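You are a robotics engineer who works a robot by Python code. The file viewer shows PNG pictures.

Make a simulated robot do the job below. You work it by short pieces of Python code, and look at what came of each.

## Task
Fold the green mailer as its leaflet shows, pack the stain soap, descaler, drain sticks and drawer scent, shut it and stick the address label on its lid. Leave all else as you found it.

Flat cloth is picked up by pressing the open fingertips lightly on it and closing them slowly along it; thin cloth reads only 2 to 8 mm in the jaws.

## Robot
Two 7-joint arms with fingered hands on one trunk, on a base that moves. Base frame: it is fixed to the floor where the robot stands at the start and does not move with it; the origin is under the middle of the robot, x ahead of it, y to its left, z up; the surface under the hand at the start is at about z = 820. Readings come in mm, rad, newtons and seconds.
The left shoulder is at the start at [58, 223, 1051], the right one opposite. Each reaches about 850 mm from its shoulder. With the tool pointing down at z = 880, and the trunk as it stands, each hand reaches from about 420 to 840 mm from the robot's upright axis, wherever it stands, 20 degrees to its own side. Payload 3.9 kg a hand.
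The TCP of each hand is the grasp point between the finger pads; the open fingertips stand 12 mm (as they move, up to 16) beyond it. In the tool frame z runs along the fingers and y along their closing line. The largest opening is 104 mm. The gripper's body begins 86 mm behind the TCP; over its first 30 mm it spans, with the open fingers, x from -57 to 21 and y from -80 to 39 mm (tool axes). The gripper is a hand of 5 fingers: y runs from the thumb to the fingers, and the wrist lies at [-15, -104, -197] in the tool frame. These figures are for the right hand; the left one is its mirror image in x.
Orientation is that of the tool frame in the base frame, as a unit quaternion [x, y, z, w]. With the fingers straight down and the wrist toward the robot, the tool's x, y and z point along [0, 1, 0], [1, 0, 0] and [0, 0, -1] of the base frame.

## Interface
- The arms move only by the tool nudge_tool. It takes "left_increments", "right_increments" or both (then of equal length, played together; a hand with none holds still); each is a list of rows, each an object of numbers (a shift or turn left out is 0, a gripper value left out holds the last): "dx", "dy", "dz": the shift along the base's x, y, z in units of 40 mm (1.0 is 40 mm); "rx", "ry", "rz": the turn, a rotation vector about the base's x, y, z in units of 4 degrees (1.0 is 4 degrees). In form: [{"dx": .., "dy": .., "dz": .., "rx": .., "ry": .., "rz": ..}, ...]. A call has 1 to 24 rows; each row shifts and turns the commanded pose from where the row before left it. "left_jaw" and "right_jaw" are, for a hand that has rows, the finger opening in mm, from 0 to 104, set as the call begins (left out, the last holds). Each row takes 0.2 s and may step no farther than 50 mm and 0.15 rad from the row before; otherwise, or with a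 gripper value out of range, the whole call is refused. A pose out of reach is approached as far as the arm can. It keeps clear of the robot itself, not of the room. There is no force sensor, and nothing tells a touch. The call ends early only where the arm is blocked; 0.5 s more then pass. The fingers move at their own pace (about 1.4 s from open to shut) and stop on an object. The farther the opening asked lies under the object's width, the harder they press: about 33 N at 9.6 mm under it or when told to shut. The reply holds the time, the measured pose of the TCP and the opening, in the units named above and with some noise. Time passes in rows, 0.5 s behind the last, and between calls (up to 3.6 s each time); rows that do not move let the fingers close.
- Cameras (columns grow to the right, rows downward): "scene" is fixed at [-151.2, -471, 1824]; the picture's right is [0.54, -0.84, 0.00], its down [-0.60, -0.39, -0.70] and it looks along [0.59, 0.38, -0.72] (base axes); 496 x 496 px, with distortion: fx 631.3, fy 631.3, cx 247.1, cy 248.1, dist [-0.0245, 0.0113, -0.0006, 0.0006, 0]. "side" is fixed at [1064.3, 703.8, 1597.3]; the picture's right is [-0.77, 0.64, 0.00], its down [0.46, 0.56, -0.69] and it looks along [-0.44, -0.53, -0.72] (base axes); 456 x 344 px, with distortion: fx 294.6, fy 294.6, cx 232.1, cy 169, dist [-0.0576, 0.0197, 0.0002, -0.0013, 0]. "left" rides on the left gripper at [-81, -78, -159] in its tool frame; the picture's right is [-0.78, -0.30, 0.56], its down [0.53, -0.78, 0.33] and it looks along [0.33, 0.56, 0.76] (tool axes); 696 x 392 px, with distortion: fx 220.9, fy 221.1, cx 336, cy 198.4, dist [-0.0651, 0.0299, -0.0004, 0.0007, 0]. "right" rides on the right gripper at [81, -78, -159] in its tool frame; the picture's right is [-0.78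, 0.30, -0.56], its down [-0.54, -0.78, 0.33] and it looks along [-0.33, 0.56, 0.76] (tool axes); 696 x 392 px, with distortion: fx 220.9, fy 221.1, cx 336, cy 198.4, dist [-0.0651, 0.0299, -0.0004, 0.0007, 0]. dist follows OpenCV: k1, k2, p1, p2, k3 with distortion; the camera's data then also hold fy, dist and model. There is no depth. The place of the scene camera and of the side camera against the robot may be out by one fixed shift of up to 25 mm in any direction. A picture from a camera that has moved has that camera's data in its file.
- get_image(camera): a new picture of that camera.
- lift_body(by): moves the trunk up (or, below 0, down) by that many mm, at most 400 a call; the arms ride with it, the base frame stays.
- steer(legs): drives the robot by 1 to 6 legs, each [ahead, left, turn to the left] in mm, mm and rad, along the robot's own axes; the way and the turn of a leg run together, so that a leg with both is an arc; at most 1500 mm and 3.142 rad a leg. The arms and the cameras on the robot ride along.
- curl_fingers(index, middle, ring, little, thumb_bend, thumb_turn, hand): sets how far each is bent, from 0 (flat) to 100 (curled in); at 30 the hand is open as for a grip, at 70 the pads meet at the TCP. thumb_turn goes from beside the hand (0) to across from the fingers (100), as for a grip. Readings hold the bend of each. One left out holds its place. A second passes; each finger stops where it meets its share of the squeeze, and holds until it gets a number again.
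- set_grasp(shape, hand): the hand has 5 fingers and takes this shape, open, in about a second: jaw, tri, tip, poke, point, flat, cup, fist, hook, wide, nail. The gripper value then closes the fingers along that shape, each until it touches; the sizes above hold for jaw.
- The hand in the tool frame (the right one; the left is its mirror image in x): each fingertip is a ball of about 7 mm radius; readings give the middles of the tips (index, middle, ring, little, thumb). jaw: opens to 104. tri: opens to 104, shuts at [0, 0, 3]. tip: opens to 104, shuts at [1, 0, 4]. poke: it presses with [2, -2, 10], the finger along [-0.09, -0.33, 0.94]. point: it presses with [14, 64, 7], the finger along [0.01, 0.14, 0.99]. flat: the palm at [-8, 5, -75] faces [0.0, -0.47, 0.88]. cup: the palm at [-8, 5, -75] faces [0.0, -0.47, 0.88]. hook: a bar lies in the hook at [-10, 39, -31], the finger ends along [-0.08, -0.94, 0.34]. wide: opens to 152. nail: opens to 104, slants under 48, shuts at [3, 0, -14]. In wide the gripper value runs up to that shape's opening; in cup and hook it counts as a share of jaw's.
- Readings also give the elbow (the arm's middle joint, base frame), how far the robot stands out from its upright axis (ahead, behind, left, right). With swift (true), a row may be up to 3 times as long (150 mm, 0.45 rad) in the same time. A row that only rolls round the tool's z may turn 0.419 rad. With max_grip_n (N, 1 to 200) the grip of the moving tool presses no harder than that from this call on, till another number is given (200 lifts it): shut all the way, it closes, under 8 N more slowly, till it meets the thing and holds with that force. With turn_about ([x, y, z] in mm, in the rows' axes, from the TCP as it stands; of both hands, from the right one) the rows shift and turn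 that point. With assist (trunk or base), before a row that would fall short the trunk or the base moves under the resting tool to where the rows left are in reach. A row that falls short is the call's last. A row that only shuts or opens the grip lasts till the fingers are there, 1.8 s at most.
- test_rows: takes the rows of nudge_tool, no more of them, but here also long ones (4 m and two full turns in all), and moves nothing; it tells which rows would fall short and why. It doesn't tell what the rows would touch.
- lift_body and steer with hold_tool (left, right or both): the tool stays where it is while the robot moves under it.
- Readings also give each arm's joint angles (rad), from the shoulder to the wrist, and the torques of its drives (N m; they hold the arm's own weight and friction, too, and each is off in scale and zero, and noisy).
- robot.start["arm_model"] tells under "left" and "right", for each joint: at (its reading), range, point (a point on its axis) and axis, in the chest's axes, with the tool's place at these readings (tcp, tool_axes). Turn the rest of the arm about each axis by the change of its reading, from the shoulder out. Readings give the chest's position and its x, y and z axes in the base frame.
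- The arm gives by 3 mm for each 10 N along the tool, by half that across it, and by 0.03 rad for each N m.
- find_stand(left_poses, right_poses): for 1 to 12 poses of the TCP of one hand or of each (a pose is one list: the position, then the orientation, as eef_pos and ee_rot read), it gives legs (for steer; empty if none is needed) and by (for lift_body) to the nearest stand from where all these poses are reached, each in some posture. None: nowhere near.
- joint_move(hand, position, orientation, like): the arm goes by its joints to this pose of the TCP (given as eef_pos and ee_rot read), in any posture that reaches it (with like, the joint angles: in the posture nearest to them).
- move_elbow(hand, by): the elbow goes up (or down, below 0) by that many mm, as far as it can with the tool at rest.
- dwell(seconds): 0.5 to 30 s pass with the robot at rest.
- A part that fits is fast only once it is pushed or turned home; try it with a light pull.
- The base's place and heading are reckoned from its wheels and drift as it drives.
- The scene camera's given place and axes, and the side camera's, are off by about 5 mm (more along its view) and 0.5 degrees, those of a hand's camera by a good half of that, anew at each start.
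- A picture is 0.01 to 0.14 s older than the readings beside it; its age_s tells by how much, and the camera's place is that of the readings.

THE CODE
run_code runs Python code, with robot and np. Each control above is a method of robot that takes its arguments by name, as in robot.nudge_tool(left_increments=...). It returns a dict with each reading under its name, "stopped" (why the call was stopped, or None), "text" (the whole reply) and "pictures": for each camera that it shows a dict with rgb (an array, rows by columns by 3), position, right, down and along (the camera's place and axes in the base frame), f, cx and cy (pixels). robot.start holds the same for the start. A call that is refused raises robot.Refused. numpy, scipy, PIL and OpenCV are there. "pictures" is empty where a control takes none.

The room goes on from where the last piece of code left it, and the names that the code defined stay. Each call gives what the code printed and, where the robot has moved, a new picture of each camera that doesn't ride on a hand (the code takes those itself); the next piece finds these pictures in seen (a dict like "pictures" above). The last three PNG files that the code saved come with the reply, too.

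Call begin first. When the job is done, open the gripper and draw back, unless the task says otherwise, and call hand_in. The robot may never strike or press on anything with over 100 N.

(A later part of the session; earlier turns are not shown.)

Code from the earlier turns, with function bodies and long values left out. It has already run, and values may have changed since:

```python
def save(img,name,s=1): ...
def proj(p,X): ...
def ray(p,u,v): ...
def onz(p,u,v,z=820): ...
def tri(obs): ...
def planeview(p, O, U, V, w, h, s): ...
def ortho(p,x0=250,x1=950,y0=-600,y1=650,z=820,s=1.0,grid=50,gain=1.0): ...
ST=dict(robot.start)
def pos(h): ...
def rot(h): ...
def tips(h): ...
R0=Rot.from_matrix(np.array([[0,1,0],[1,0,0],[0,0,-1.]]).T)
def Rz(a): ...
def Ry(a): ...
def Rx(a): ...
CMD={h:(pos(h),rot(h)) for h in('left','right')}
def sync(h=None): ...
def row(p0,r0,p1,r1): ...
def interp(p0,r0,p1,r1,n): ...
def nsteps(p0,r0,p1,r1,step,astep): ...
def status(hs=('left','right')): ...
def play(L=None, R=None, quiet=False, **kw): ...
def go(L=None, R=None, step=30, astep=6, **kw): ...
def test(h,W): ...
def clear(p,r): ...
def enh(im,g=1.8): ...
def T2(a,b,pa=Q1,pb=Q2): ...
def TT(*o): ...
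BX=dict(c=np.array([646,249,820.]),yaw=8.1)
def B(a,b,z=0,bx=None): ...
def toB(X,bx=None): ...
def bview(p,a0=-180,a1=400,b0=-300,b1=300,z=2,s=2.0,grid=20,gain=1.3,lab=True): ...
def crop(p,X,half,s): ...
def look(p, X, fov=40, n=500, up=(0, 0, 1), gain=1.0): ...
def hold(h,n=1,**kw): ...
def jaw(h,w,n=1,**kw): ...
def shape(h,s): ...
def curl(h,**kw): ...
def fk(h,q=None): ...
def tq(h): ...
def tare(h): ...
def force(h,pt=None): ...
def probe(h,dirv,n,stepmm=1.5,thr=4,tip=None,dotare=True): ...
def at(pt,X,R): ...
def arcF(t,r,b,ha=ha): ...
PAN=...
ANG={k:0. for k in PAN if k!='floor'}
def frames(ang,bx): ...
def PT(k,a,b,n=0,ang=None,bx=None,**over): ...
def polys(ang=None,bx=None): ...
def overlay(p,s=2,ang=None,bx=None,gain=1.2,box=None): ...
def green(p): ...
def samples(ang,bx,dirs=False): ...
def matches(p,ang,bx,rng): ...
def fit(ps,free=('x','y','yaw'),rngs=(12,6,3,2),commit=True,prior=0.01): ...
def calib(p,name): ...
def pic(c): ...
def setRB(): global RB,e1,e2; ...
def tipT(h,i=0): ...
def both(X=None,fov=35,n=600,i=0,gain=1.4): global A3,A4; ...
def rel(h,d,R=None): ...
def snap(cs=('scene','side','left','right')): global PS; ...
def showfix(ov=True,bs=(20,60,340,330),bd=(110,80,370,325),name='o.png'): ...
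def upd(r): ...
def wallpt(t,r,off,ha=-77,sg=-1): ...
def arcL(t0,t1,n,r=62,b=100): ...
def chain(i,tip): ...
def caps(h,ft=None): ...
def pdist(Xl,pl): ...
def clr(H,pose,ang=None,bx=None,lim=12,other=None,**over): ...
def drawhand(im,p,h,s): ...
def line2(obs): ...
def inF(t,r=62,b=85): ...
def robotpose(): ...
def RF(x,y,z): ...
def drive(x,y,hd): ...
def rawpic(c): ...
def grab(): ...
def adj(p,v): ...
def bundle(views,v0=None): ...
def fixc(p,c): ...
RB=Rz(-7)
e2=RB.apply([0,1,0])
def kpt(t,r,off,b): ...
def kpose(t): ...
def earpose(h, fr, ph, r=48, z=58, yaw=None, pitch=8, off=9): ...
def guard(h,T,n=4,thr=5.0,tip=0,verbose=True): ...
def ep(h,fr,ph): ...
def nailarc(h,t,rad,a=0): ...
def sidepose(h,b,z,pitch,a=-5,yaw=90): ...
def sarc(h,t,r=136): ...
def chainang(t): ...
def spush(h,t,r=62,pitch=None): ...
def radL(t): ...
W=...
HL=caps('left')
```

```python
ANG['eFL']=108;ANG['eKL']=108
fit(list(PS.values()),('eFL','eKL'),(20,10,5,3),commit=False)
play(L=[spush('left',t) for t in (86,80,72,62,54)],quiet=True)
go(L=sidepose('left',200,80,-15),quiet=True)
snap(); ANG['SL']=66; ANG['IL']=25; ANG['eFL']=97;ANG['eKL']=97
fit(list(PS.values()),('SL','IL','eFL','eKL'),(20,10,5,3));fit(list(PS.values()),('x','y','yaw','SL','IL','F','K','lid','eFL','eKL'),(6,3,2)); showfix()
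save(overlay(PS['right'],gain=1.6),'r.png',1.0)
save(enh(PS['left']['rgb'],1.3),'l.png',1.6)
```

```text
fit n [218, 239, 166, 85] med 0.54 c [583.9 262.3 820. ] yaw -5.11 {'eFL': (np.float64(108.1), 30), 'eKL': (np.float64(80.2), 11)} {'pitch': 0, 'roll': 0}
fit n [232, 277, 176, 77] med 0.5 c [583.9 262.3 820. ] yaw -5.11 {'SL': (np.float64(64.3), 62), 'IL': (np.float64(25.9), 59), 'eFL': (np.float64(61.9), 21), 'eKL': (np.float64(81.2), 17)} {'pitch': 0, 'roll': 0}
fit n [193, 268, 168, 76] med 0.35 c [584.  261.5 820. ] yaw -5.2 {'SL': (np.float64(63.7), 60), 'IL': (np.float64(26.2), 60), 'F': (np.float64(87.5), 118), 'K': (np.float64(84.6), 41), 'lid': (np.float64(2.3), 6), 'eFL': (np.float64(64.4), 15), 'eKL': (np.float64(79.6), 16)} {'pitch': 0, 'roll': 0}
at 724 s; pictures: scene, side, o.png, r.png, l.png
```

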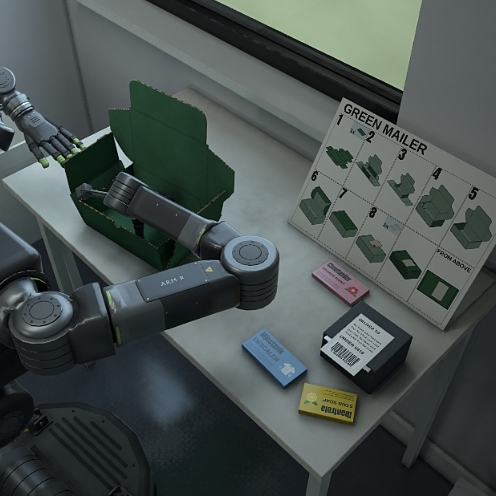

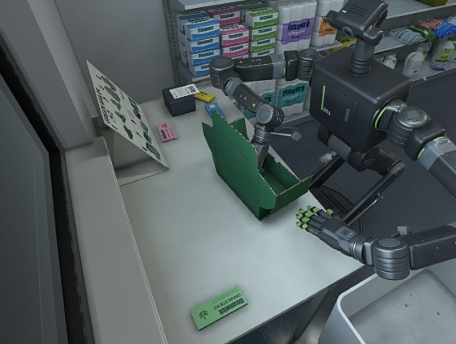

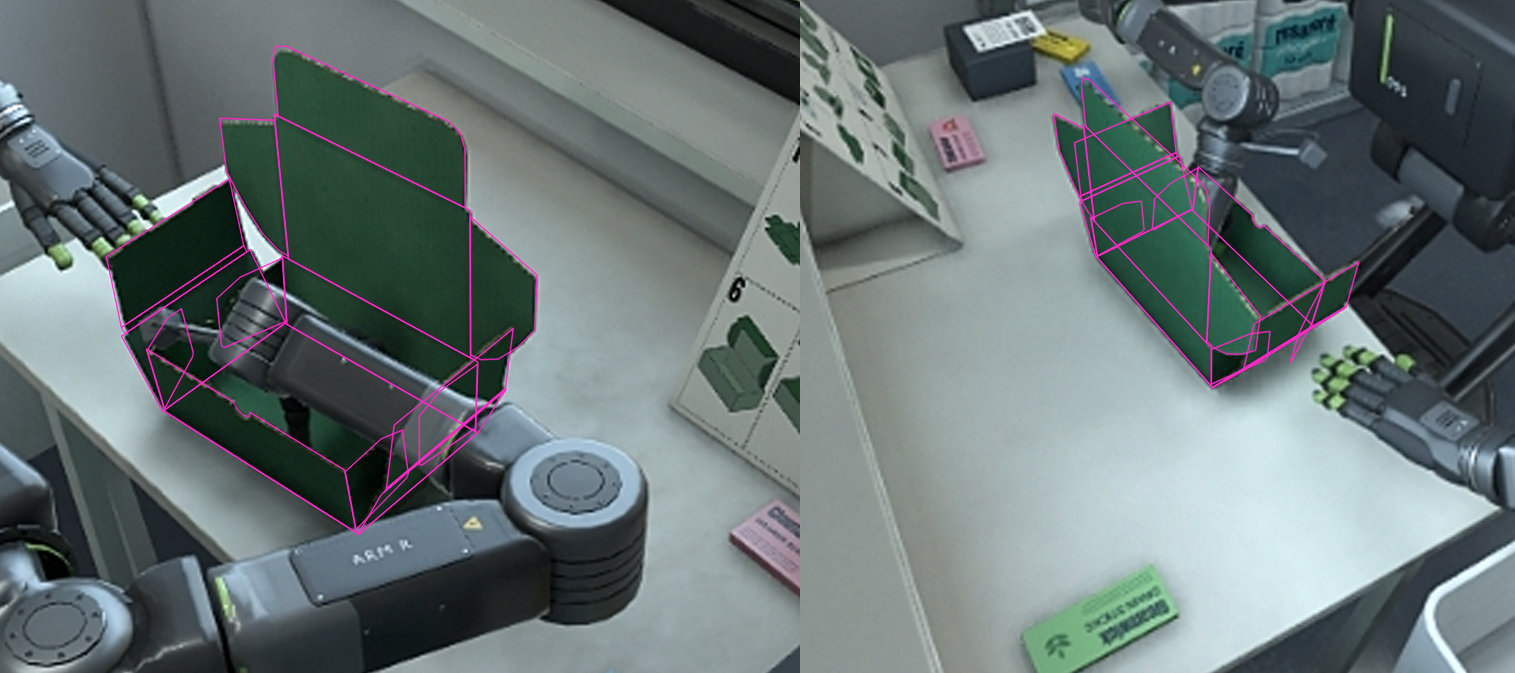

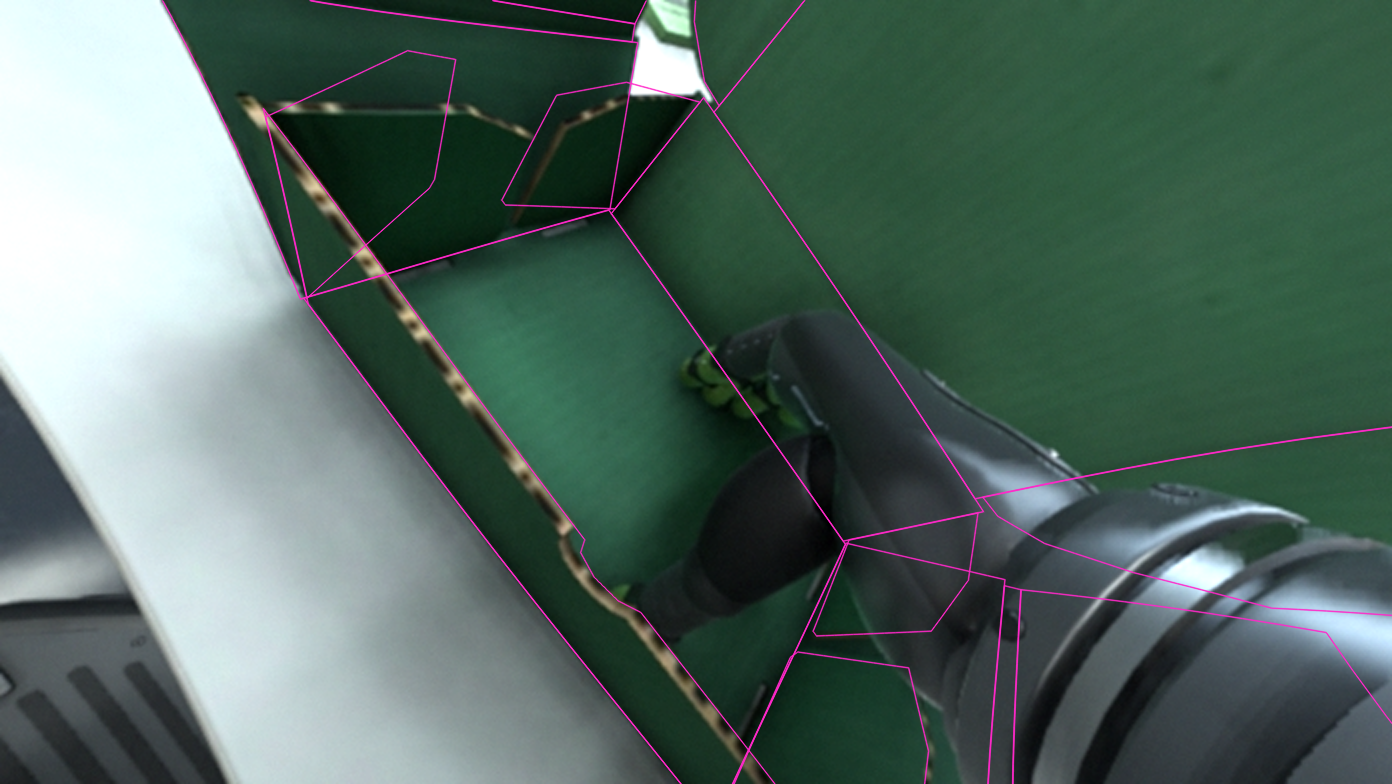

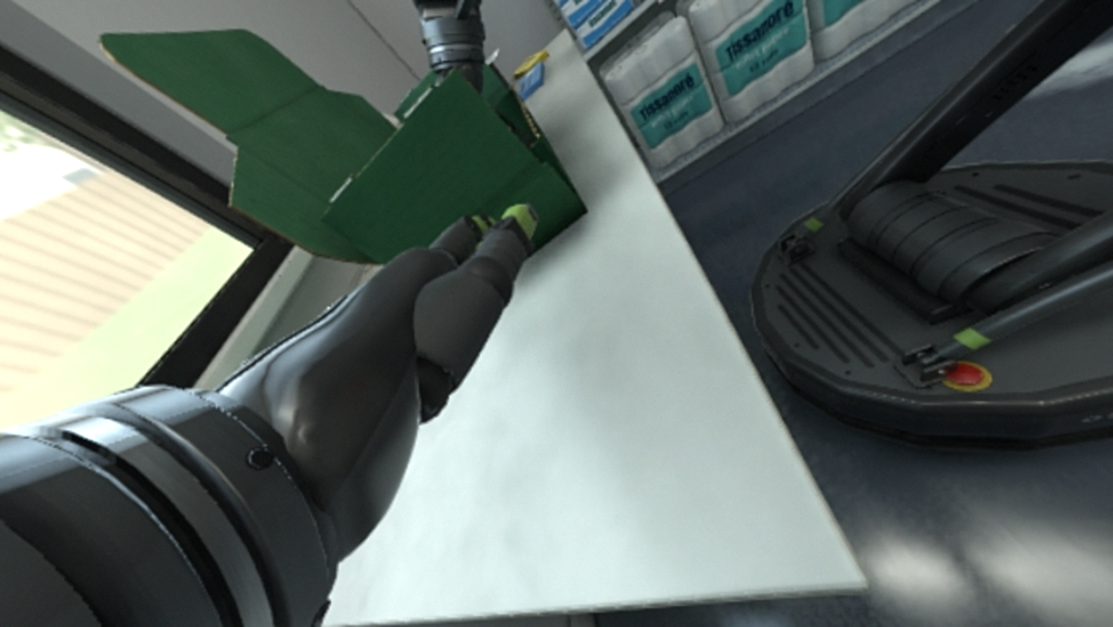

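```python
p=PS['right']
ims=[]
for e in (92,98,104):
    an=dict(ANG); an.update(eFL=e,eKL=e,F=85.5)
    o=overlay(p,s=3,ang=an,gain=2.2)
    ims.append(o[60:480,330:1100])
save(np.vstack(ims),'r.png')
```

```text
at 724 s; pictures: r.png
```

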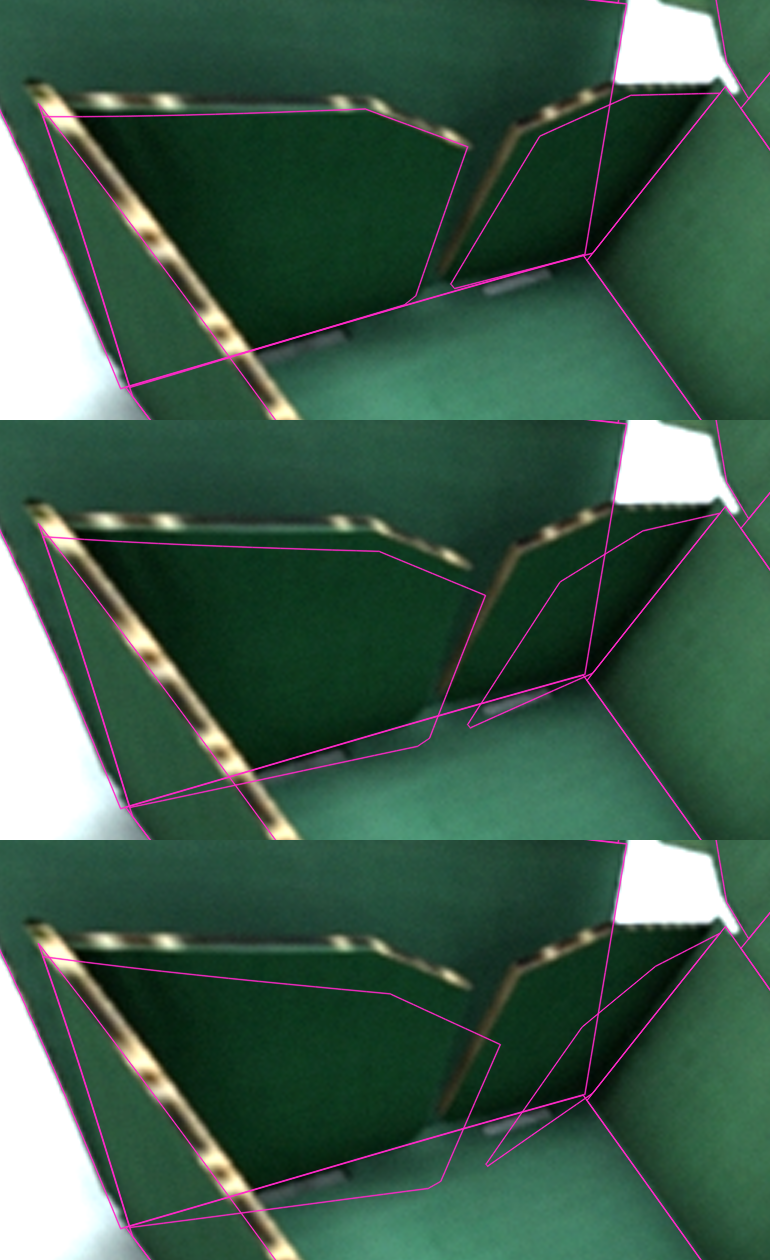

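```python
ANG.update(eFL=94,eKL=93,F=86,K=84.6,lid=2.5); setRB()
for k in ('SL','TL','IL','SR','IR','lid','DL','tuck','F','K','eFL'):
    print(k,PAN[k])
for over in (dict(SL=90,TL=90,IL=90),dict(SL=90,TL=45,IL=45)):
    for b in (206,256,282.5):
        print(over,b,toB(PT('IL',0,b,0,**over)),toB(PT('IL',0,b,-10,**over)))
```

```text
SL ('floor', (0, 120.5), (0, 1), [(-78, 120.5), (78, 120.5), (78, 199.5), (-78, 199.5)])
TL ('SL', (0, 199.5), (0, 1), [(-74, 199.5), (74, 199.5), (74, 206), (-74, 206)])
IL ('TL', (0, 206), (0, 1), [(-74, 206), (74, 206), (71, 282.5), (-71, 282.5)])
SR ('floor', (0, -120.5), (0, -1), [(-78, -120.5), (78, -120.5), (78, -199.5), (-78, -199.5)])
IR ('TR', (0, -206), (0, -1), [(-74, -206), (74, -206), (71, -282.5), (-71, -282.5)])
lid ('K', (155.5, 0), (1, 0), [(155.5, -110), (307, -110), (307, 110), (155.5, 110)])
DL ('lid', (0, 110), (0, 1), [(159, 110), (160, 122), (171, 141), (194, 161), (222, 179), (277, 179), (301, 110)])
tuck ('lid', (307, 0), (1, 0), [(307, -105), (361, -105), (374, -100), (379, -88), (379, 88), (374, 100), (361, 105), (307, 105)])
F ('floor', (-77, 0), (-1, 0), [(-77, -118), (-77, 118), (-155, 118), (-155, 10), (-148, 7), (-145, 0), (-148, -7), (-155, -10), (-155, -118)])
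K ('floor', (77, 0), (1, 0), [(77, -118), (155.5, -118), (155.5, 118), (77, 118)])
eFL ('F', (0, 118), (0, 1), [(-81, 118), (-81, 187), (-84, 190), (-138, 190), (-150.5, 164), (-153, 118)])
{'SL': 90, 'TL': 90, 'IL': 90} 206 [  0.  114.   80.5] [  0.  104.   80.5]
{'SL': 90, 'TL': 90, 'IL': 90} 256 [  0.  114.   30.5] [  0.  104.   30.5]
{'SL': 90, 'TL': 90, 'IL': 90} 282.5 [  0. 114.   4.] [  0. 104.   4.]
{'SL': 90, 'TL': 45, 'IL': 45} 206 [ -0.  115.9  85.1] [ -0.  115.9  95.1]
{'SL': 90, 'TL': 45, 'IL': 45} 256 [ 0.  65.9 85.1] [ 0.  65.9 95.1]
{'SL': 90, 'TL': 45, 'IL': 45} 282.5 [-0.  39.4 85.1] [-0.  39.4 95.1]
at 724 s; pictures: none, as the robot has not moved
```

```python
def jawtips(h,w):
    f=w/104.; o=np.array([[6,59,3],[-11,59,4],[-28,60,0],[-43,57,-19],[0,-60,2]],float); s=np.array([[6,7,4],[-11,7,4],[-27,8,0],[-42,10,-12],[0,-8,3]],float)
    t=s+(o-s)*f
    if h=='left': t[:,0]*=-1
    return t
def rollgeo(h,th,sg=None,a=3):
    sgn=1 if h=='left' else -1; k='L' if h=='left' else 'R'
    if sg is None: sg=88
    r=np.interp(th,[26,180],[60,46])
    ov={'S'+k:sg,'T'+k:th/2,'I'+k:th/2}
    X=toB(PT('I'+k,a,sgn*(206+r),-9.0,**ov))
    pitch=np.interp(th,[26,100,120,150,180],[-25,-25,-20,-6,4])
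    d=(130.5-abs(X[1]))/np.cos(np.radians(pitch))
    w=np.interp(th,[70,105],[104,0]); w=min(104,max(w,d-15)) if th>70 else 104
    R=RB*Rz(-sgn*90)*Ry(pitch)*R0
    return at(jawtips(h,w)[1],B(*X),R),w,ov,X
HR=caps('right')
Wr=[]
for th,sg in [(20,55),(26,64),(32,78),(40,88),(55,88),(70,88),(80,88),(90,88),(100,88),(110,88),(120,88),(135,89),(150,89),(165,90),(180,90)]:
    ps,w,ov,X=rollgeo('left',th,sg); Wr.append(ps)
    H=caps('left',jawtips('left',w))
    print(th,sg,X,'w',round(w),'thumb',toB(ps[0]+ps[1].apply(jawtips('left',w)[4])),clr(H,ps,other=(HR,CMD['right']),lim=8,**ov),'| R:',clr(HR,CMD['right'],lim=15,**ov))
print(test('left',Wr)['text'])
```

```text
20 55 [  3.  192.8 127.7] w 104 thumb [ -8.  301.5  79.3] {'IL': (-3, 'mi1')} | R: {'floor': (-8, 'ix2'), 'F': (1, 'th1'), 'K': (10, 'li2'), 'table': (-7, 'mi2')}
26 64 [  3.  165.6 138.8] w 104 thumb [ -8.  274.3  90.4] {'IL': (0, 'mi2')} | R: {'floor': (-8, 'ix2'), 'F': (1, 'th1'), 'K': (10, 'li2'), 'table': (-7, 'mi2')}
32 78 [  3.  124.6 144.2] w 104 thumb [ -8.  233.3  95.7] {'IL': (1, 'mi2')} | R: {'floor': (-8, 'ix2'), 'F': (1, 'th1'), 'K': (10, 'li2'), 'table': (-7, 'mi2')}
40 88 [  3.   92.2 138.5] w 104 thumb [ -8.  200.9  90. ] {'IL': (0, 'mi2')} | R: {'floor': (-8, 'ix2'), 'F': (1, 'th1'), 'K': (10, 'li2'), 'table': (-7, 'mi2')}
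55 88 [  3.   80.1 128. ] w 104 thumb [ -8.  188.8  79.5] {'IL': (1, 'mi2')} | R: {'floor': (-8, 'ix2'), 'F': (1, 'th1'), 'K': (10, 'li2'), 'table': (-7, 'mi2')}
70 88 [  3.   71.2 115.2] w 104 thumb [ -8.  179.9  66.7] {'IL': (0, 'mi2')} | R: {'floor': (-8, 'ix2'), 'F': (1, 'th1'), 'K': (10, 'li2'), 'table': (-7, 'mi2')}
80 88 [  3.   67.2 105.8] w 74 thumb [ -8.  148.9  69.7] {'IL': (0, 'mi2')} | R: {'floor': (-8, 'ix2'), 'F': (1, 'th1'), 'K': (10, 'li2'), 'table': (-7, 'mi2')}
90 88 [ 3.  65.  96.1] w 57 thumb [ -8.  131.2  66.9] {'SL': (-1, 'th2'), 'TL': (7, 'th2'), 'IL': (0, 'mi2')} | R: {'floor': (-8, 'ix2'), 'F': (1, 'th1'), 'K': (10, 'li2'), 'table': (-7, 'mi2')}
100 88 [ 3.  64.4 86.3] w 58 thumb [ -8.  131.2  56.9] {'SL': (0, 'th2'), 'IL': (1, 'mi2')} | R: {'floor': (-8, 'ix2'), 'F': (1, 'th1'), 'K': (10, 'li2'), 'table': (-7, 'mi2')}
110 88 [ 3.  65.5 76.7] w 55 thumb [ -8.  131.1  51.2] {'SL': (0, 'th2'), 'IL': (0, 'mi2')} | R: {'floor': (-8, 'ix2'), 'F': (1, 'th1'), 'K': (10, 'li2'), 'table': (-7, 'mi2')}
120 88 [ 3.  68.1 67.7] w 51 thumb [ -8.  131.   46.4] {'SL': (0, 'th2'), 'IL': (0, 'mi2')} | R: {'floor': (-8, 'ix2'), 'F': (1, 'th1'), 'K': (10, 'li2'), 'table': (-7, 'mi2')}
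135 89 [ 3.  73.6 54.8] w 43 thumb [ -8.  130.8  43. ] {'SL': (1, 'th2'), 'IL': (1, 'mi2')} | R: {'floor': (-8, 'ix2'), 'F': (1, 'th1'), 'K': (10, 'li2'), 'table': (-7, 'mi2')}
150 89 [ 3.  82.8 45.1] w 33 thumb [ -8.  130.6  41.4] {'SL': (0, 'th2'), 'IL': (0, 'mi2')} | R: {'floor': (-8, 'ix2'), 'F': (1, 'th1'), 'K': (10, 'li2'), 'table': (-7, 'mi2')}
165 90 [ 3.  93.1 37.9] w 22 thumb [ -8.  130.5  38.5] {'SL': (1, 'th2'), 'IL': (1, 'mi2')} | R: {'floor': (-8, 'ix2'), 'F': (1, 'th1'), 'K': (10, 'li2'), 'table': (-7, 'mi2')}
180 90 [  3.  105.   34.5] w 11 thumb [ -8.  130.4  37.4] {'eFL': (0, 'ix2'), 'eKL': (2, 'mi2'), 'SL': (1, 'th2'), 'IL': (1, 'mi2')} | R: {'floor': (-8, 'ix2'), 'F': (1, 'th1'), 'K': (10, 'li2'), 'table': (-7, 'mi2')}
every row is in reach
left fingertips at the last pose, as now bent (base frame): [[566.0, 283.0, 877.0], [588.0, 274.0, 866.0], [610.0, 280.0, 872.0], [635.0, 296.0, 889.0], [542.0, 323.0, 901.0]]
at 726 s; pictures: scene, side
```

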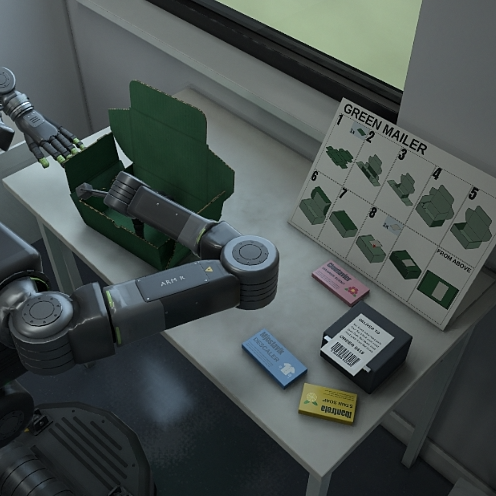

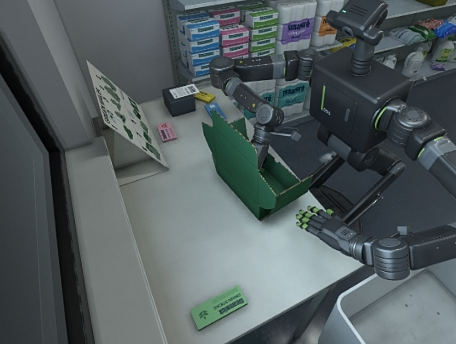

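```python
go(L=sidepose('left',225,135,-22),quiet=True)
shape('left','jaw')
ps0=rollgeo('left',26,64)[0]
go(L=[(ps0[0]+e2*25,ps0[1]),(ps0[0]+e2*6,ps0[1])],quiet=True,left_jaw=104)
print(np.array(ST['left_fingertips']))
play(L=[rollgeo('left',th,sg)[0] for th,sg in [(26,64),(28,69),(30,74),(33,79),(36,84),(40,87),(46,88),(52,88),(58,88),(64,88),(70,88)]],quiet=True)
status(('left',))
snap(); ANG.update(SL=88,TL=35,IL=35); fit(list(PS.values()),('SL','IL'),(12,6,3)); showfix()
save(overlay(PS['right'],gain=1.8),'r.png',1.0)
```

```text
[[ -5.4  59.3   3.3]
 [ 11.1  59.    4.3]
 [ 26.8  60.    0. ]
 [ 42.8  55.7 -17.4]
 [  0.1 -59.3   0.9]]
left pos [588.1 388.5 913.4] err [ 0.6  0.5 -0.5] aerr [-0.1 -0.1 -0.1] w 101.5 elbow [ 415.5  788.7 1033.6] q [1.61, 1.14, -1.43, 1.9, 2.42, -0.91, -1.07]
fit n [221, 209, 206, 120] med 0.6 c [584.  261.5 820. ] yaw -5.2 {'SL': (np.float64(89.9), 64), 'IL': (np.float64(26.4), 28)} {'pitch': 0, 'roll': 0}
at 736 s; pictures: scene, side, o.png, r.png
```

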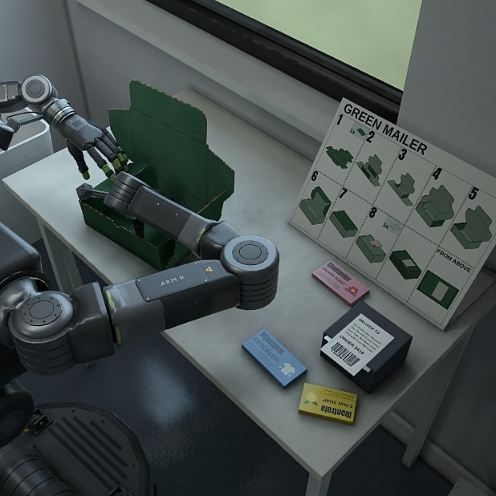

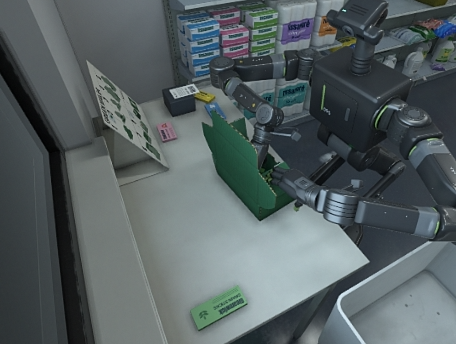

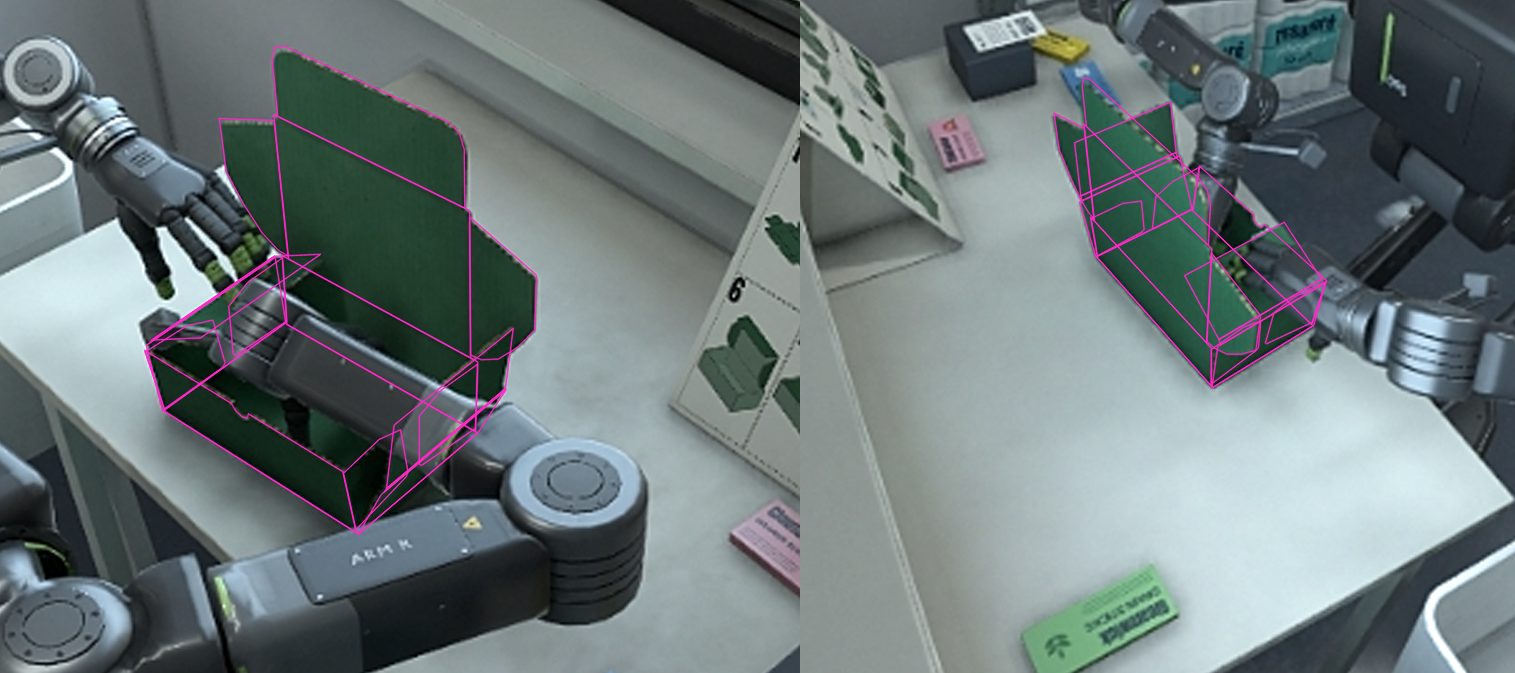

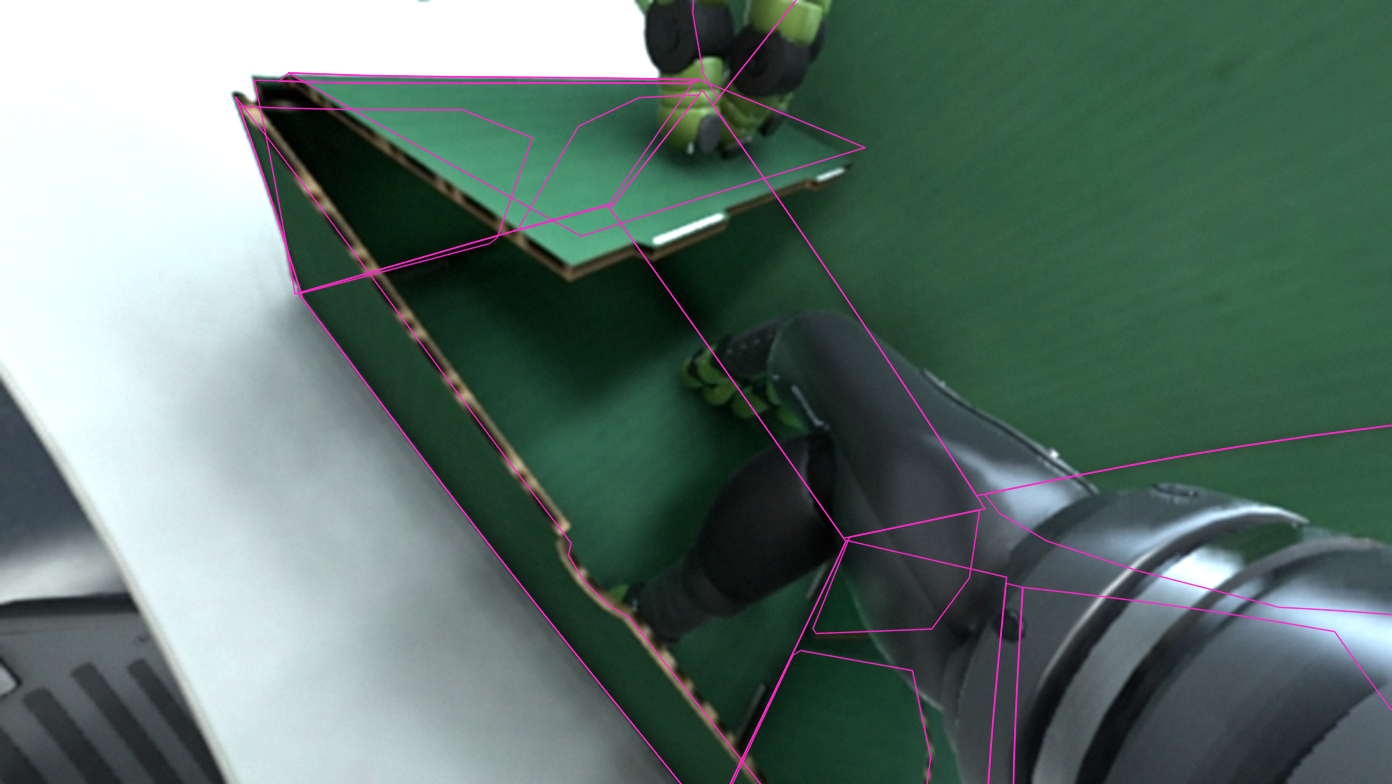

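```python
def rollstep(h,th,sg=88,dw=0):
    ps,w,ov,X=rollgeo(h,th,sg)
    play(**{('L' if h=='left' else 'R'):[ps,ps]},quiet=True,**{h+'_jaw':float(np.clip(w+dw,0,104))})
    T=tips(h); F=Rz(-BX['yaw']).apply(force(h,pos(h))[:3])
    print(th,'w',round(w),ST[h+'_grip_width'],'mid',toB(T[1]),'want',X,'thumb',toB(T[4]),'err',RB.inv().apply(pos(h)-CMD[h][0]),'F',F,ST['stopped'])
tare('left')
ims=[]
for th in (75,80,85,90,100,110,120):
    rollstep('left',th)
    if th in (90,120):
        p=pic('right'); ims.append(enh(p['rgb'],2.0)[0:260,60:480])
save(np.hstack(ims),'r.png',1.9)
save(enh(pic('left')['rgb'],1.5),'l.png',1.6)
```

```text
75 w 89 88.6 mid [  2.9  66.5 109.5] want [  3.   69.  110.6] thumb [ -8.3 156.8  67.7] err [ 0.6 -0.7 -1.3] F [ 0.6 -1.5  0.2] None
80 w 74 75.3 mid [  3.   66.3 106.7] want [  3.   67.2 105.8] thumb [ -8.6 147.6  69.1] err [-0.1 -0.3  0.2] F [ 0.2 -1.1  0.6] None
85 w 59 50.7 mid [  2.7  70.8 100.2] want [  3.   65.9 101. ] thumb [ -8.2 129.8  72.9] err [ 0.   1.7 -0.8] F [ 0.6  3.5 -1.9] None
90 w 57 58.6 mid [ 3.4 64.8 95.3] want [ 3.  65.  96.1] thumb [ -8.  130.7  65.7] err [ 0.2 -0.  -0.6] F [ 0.8 -1.  -0.4] None
100 w 58 57.4 mid [ 1.9 63.7 85.6] want [ 3.  64.4 86.3] thumb [ -8.1 131.5  56.8] err [-0.5  0.2 -0.7] F [ 0.2 -1.9 -0.1] None
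110 w 55 53.0 mid [ 3.8 66.8 77.5] want [ 3.  65.5 76.7] thumb [ -7.6 130.1  52.4] err [0.6 2.2 0.5] F [-0.   2.3  3.1] None
120 w 51 49.4 mid [ 4.2 67.9 67.7] want [ 3.  68.1 67.7] thumb [ -6.3 129.4  47.3] err [1.4 0.5 0.1] F [-0.5  2.5  3.1] None
at 747 s; pictures: scene, side, r.png, l.png
```

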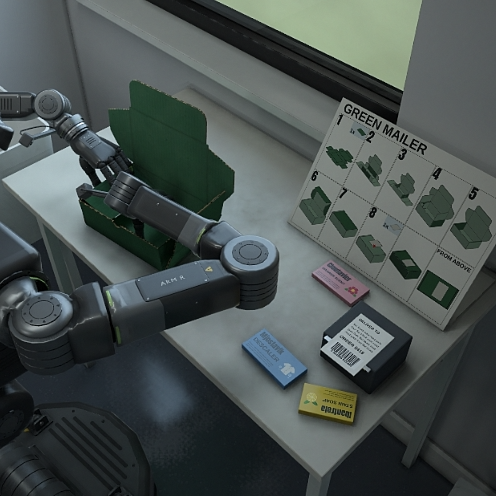

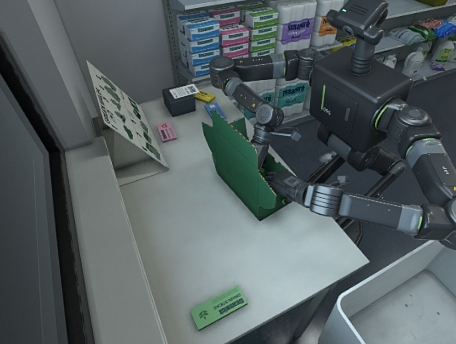

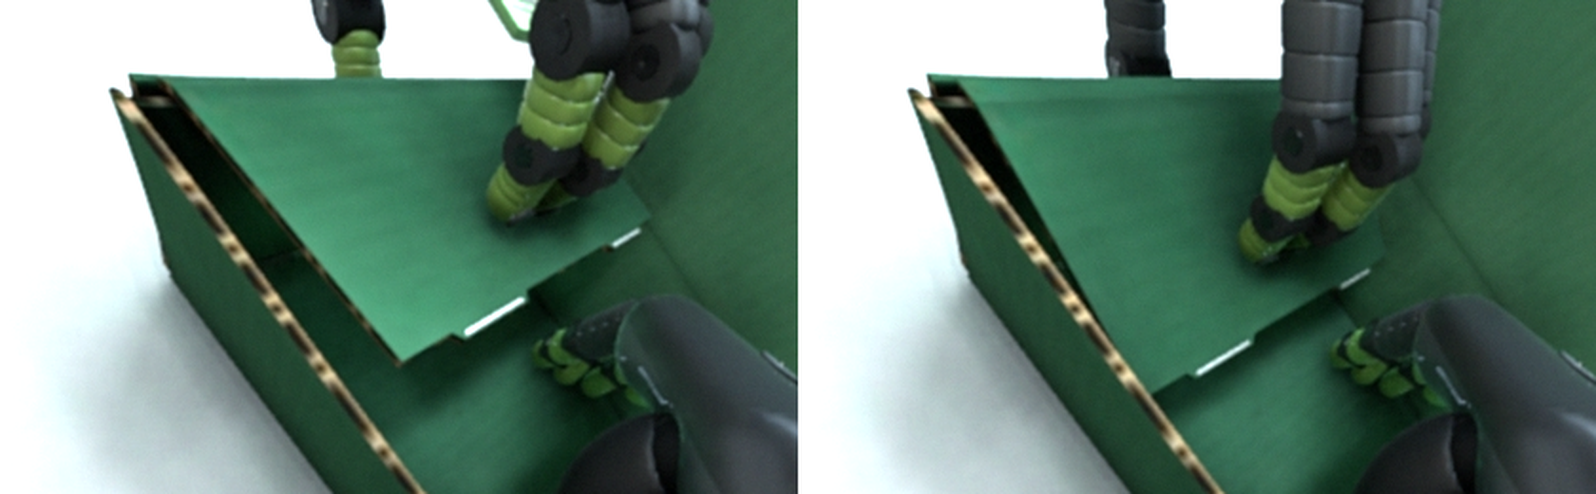

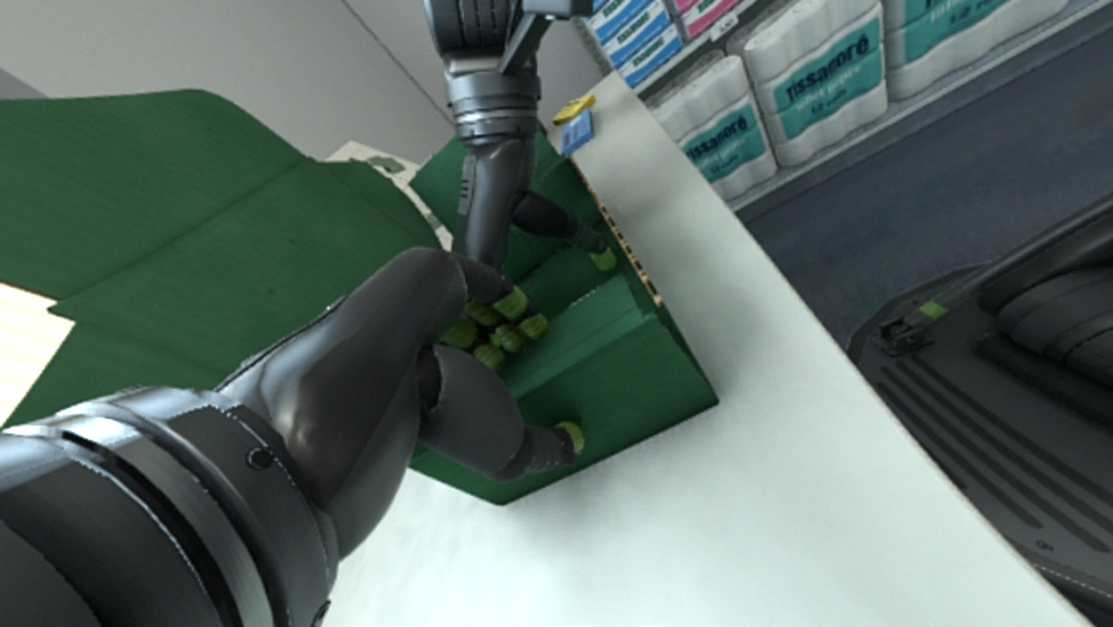

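```python
ims=[]
for th,sg in ((128,88),(136,89),(144,89),(152,89),(159,90),(166,90)):
    rollstep('left',th,sg)
    if th in (144,166):
        p=pic('right'); ims.append(enh(p['rgb'],2.2)[0:260,60:480])
save(np.hstack(ims),'r.png',1.9)
```

```text
128 w 47 45.7 mid [ 4.9 71.8 58.8] want [ 3.  71.2 61. ] thumb [ -7.1 130.   44.3] err [ 1.1  1.3 -1.3] F [ 0.4  1.1 -0.2] None
136 w 43 39.8 mid [ 4.8 75.3 53.8] want [ 3.  74.2 54. ] thumb [ -6.5 129.2  43.3] err [ 0.9  0.8 -0.1] F [-0.9  1.3  1.5] None
144 w 37 37.4 mid [ 3.  80.8 50. ] want [ 3.  78.9 48.7] thumb [ -8.8 129.5  41.7] err [0.1 1.3 0.5] F [-1.1  3.5  2. ] None
152 w 32 28.8 mid [ 4.5 89.7 44.8] want [ 3.  84.2 44.1] thumb [ -6.7 129.2  42.2] err [ 1.3  3.4 -0. ] F [-1.   7.   1.6] None
159 w 27 28.7 mid [ 4.  93.7 41.5] want [ 3.  88.5 40.2] thumb [ -7.4 130.1  39.6] err [ 0.2  3.8 -0.3] F [-1.2  6.3  1.7] None
166 w 22 22.6 mid [ 4.1 95.9 41.2] want [ 3.  93.9 37.6] thumb [ -8.4 129.7  41.5] err [0.4 2.  2.3] F [0.4 2.3 2.5] None
at 756 s; pictures: scene, side, r.png
```

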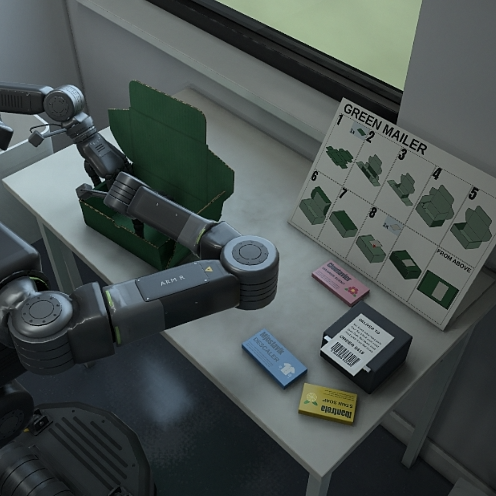

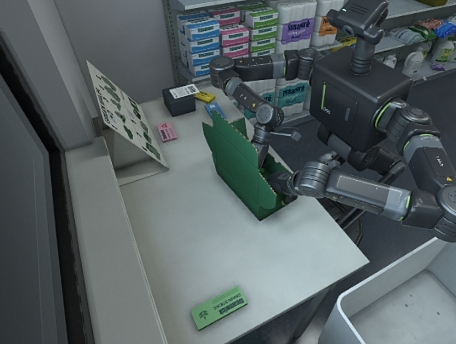

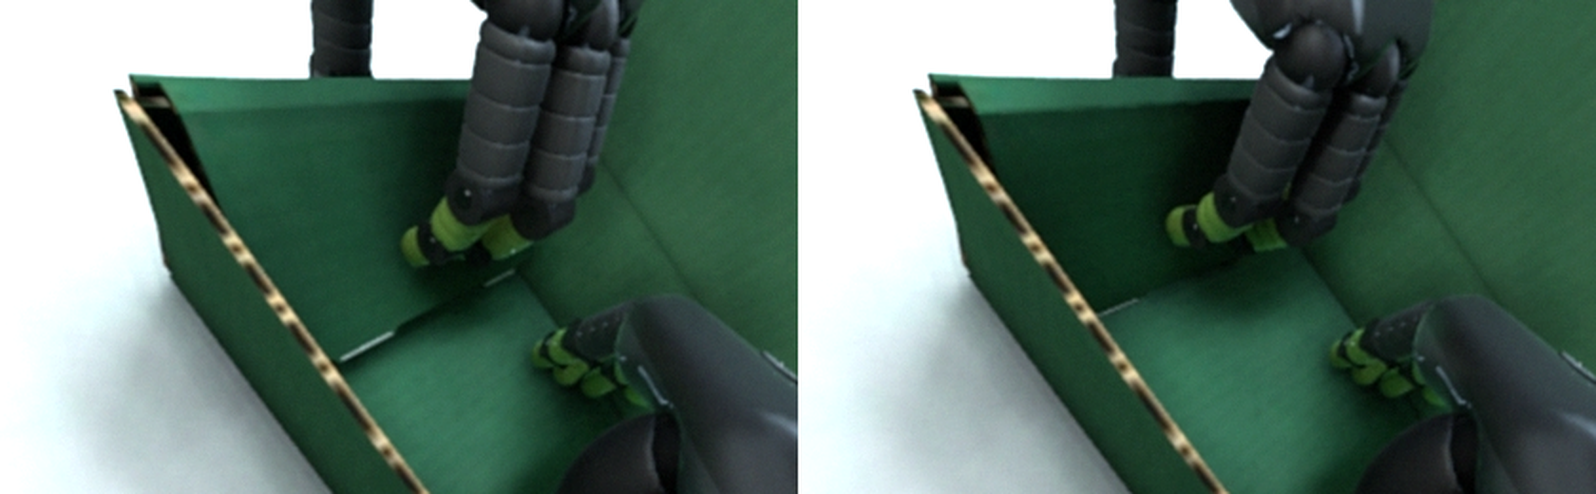

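```python
ims=[]
for th,sg,dw in ((173,90,0),(180,90,0),(180,90,-5)):
    rollstep('left',th,sg,dw)
    p=pic('right'); ims.append(enh(p['rgb'],2.6)[20:220,110:370])
save(np.hstack(ims),'r.png',2.0)
print(np.array(ST['left_fingertips']))
```

```text
173 w 16 19.5 mid [ 4.4 96.2 39.8] want [ 3.  99.4 35.7] thumb [ -6.9 127.9  41.2] err [ 0.8 -1.3  2.3] F [-0.1 -0.1  3.7] None
180 w 11 17.1 mid [ 4.6 96.8 39.4] want [  3.  105.   34.5] thumb [ -6.5 128.4  41.8] err [ 1.  -3.4  3.2] F [-1.2 -3.7  5.3] None
180 w 11 16.6 mid [  3.2 101.   37.9] want [  3.  105.   34.5] thumb [ -8.7 130.6  41. ] err [ 0.6 -0.3  2.8] F [-0.2 -2.2  4.4] None
[[ -7.9  14.3   3.1]
 [ 10.6  15.9   3.3]
 [ 27.5  14.7  -1. ]
 [ 41.9  14.4 -11.6]
 [ -1.3 -13.9   2. ]]
at 762 s; pictures: scene, side, r.png
```

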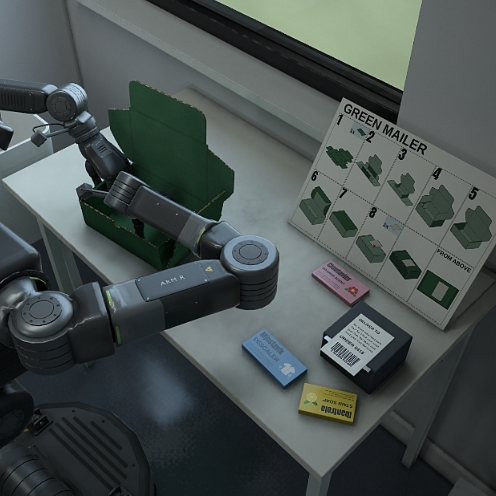

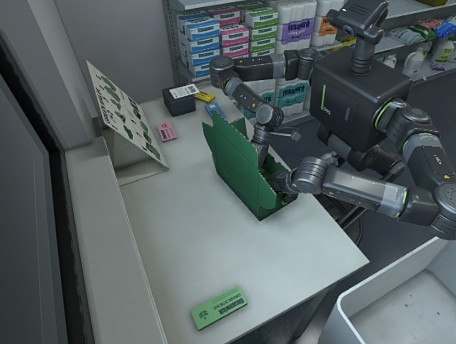

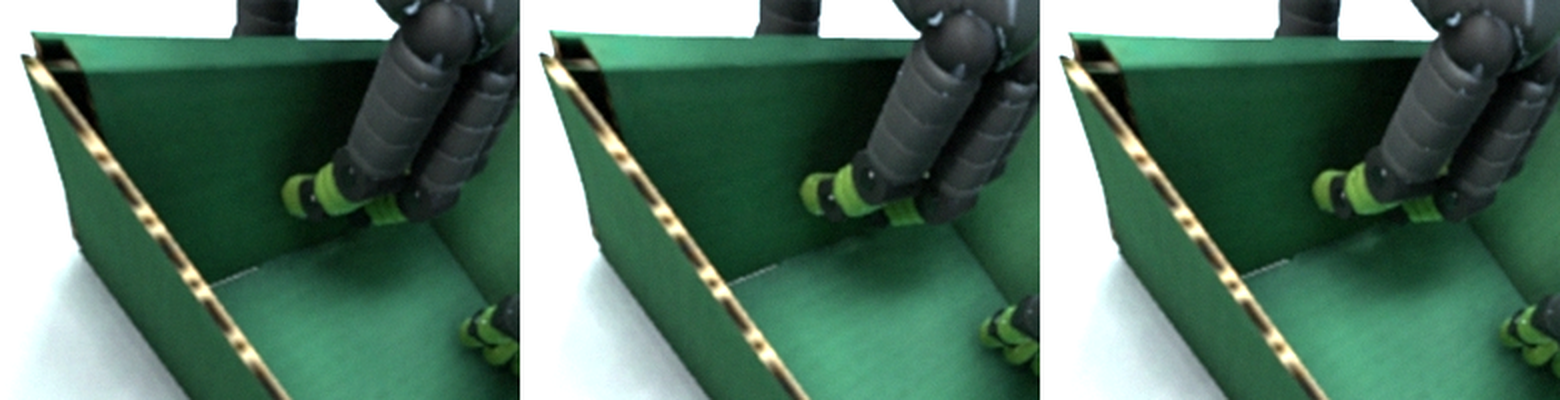

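```python
snap()
p=PS['right']
an=dict(ANG); an.update(SL=90,TL=90,IL=90)
a=look(p,B(0,105,15),fov=50,n=800,gain=3.0)
o=overlay(p,s=4,ang=an,gain=2.6)[100:900,400:1400]
save(np.hstack([a,o]),'r.png')
save(look(PS['left'],B(-10,120,40),fov=60,n=800,gain=1.8),'l.png')
```

```text
at 765 s; pictures: r.png, l.png
```

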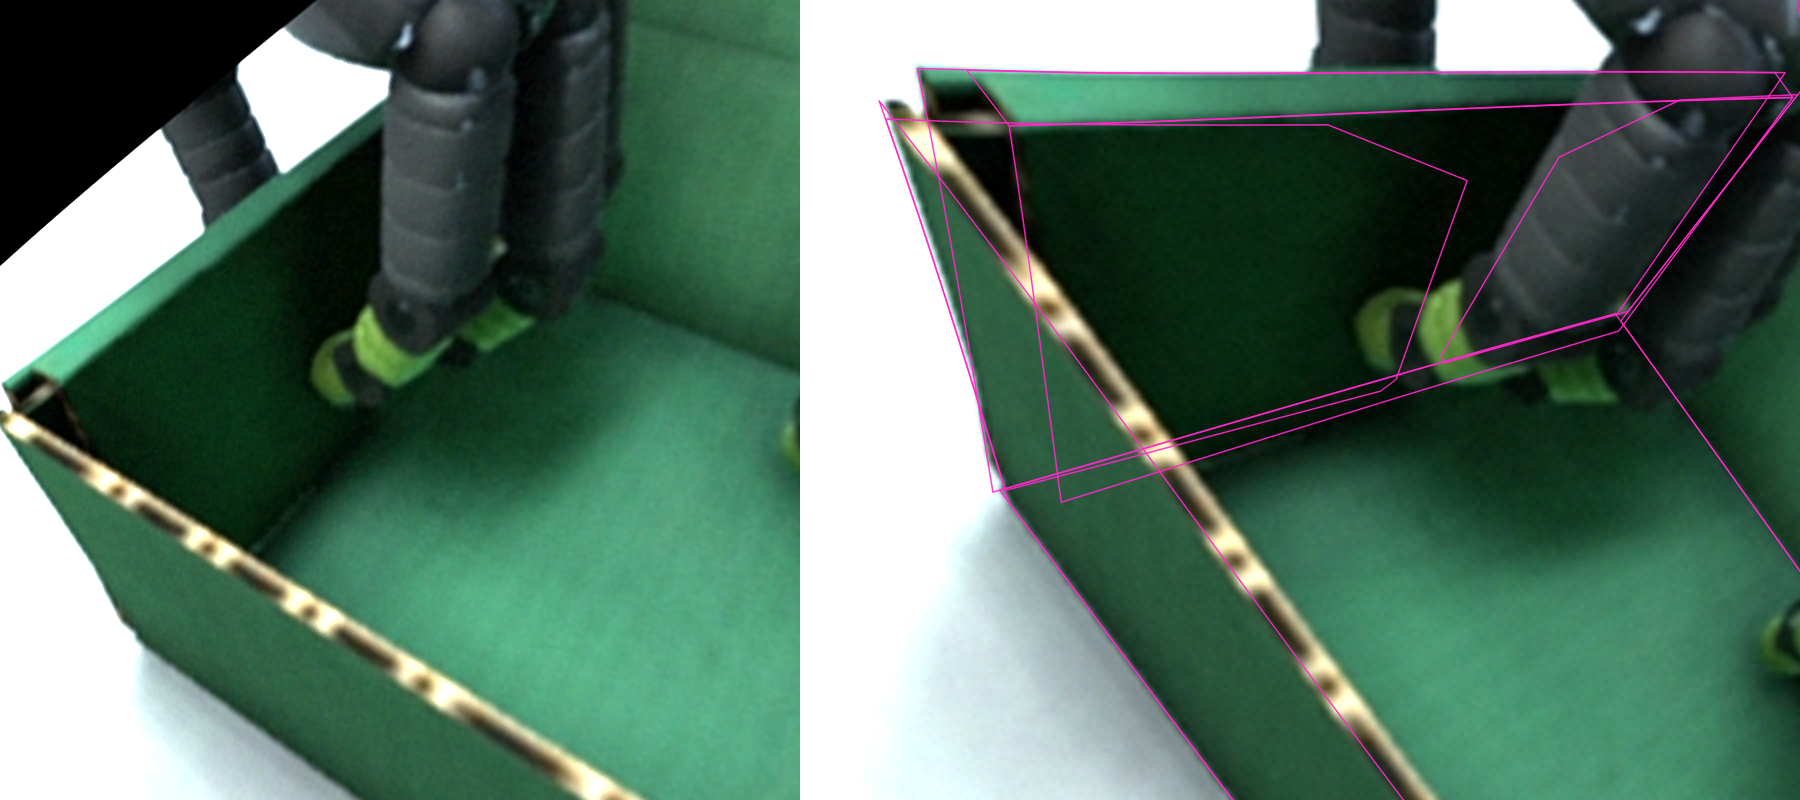

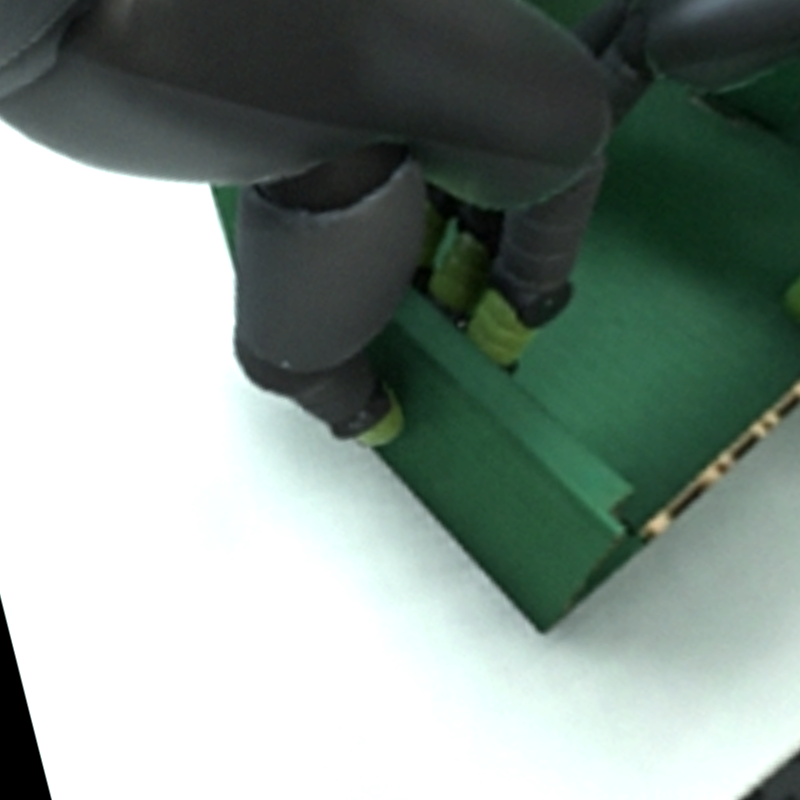

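```python
hold('left',2); status(); print(np.array(ST['left_fingertips']),[toB(t) for t in tips('left')])
```

```text
left pos [586.5 380.9 861.2] err [-0.2  2.2  1.9] aerr [ 0.1 -0.1  0. ] w 11.2 elbow [ 468.6  734.5 1075. ] q [1.86, 0.91, -1.69, 1.93, 1.95, -1.03, -0.6]
right pos [576.7 251.1 833.4] err [1.9 1.5 9.4] aerr [ 0.2 -1.4  0. ] w 92.2 elbow [ 431.6  -98.5 1037.5] q [1.69, 0.5, -1.6, 2.12, 0.88, -1.29, 1.24]
[[ -5.2  10.4   3.1]
 [ 11.3  10.3   1.2]
 [ 26.6  10.5  -1.6]
 [ 43.3  11.4 -11.3]
 [  0.5 -10.5   2.2]] [array([-13.6, 109. ,  37.4]), array([  2.9, 109. ,  39.3]), array([ 18.2, 108.6,  42.1]), array([ 34.9, 107. ,  51.7]), array([ -7.9, 129.8,  39.8])]
at 768 s; pictures: scene, side
```

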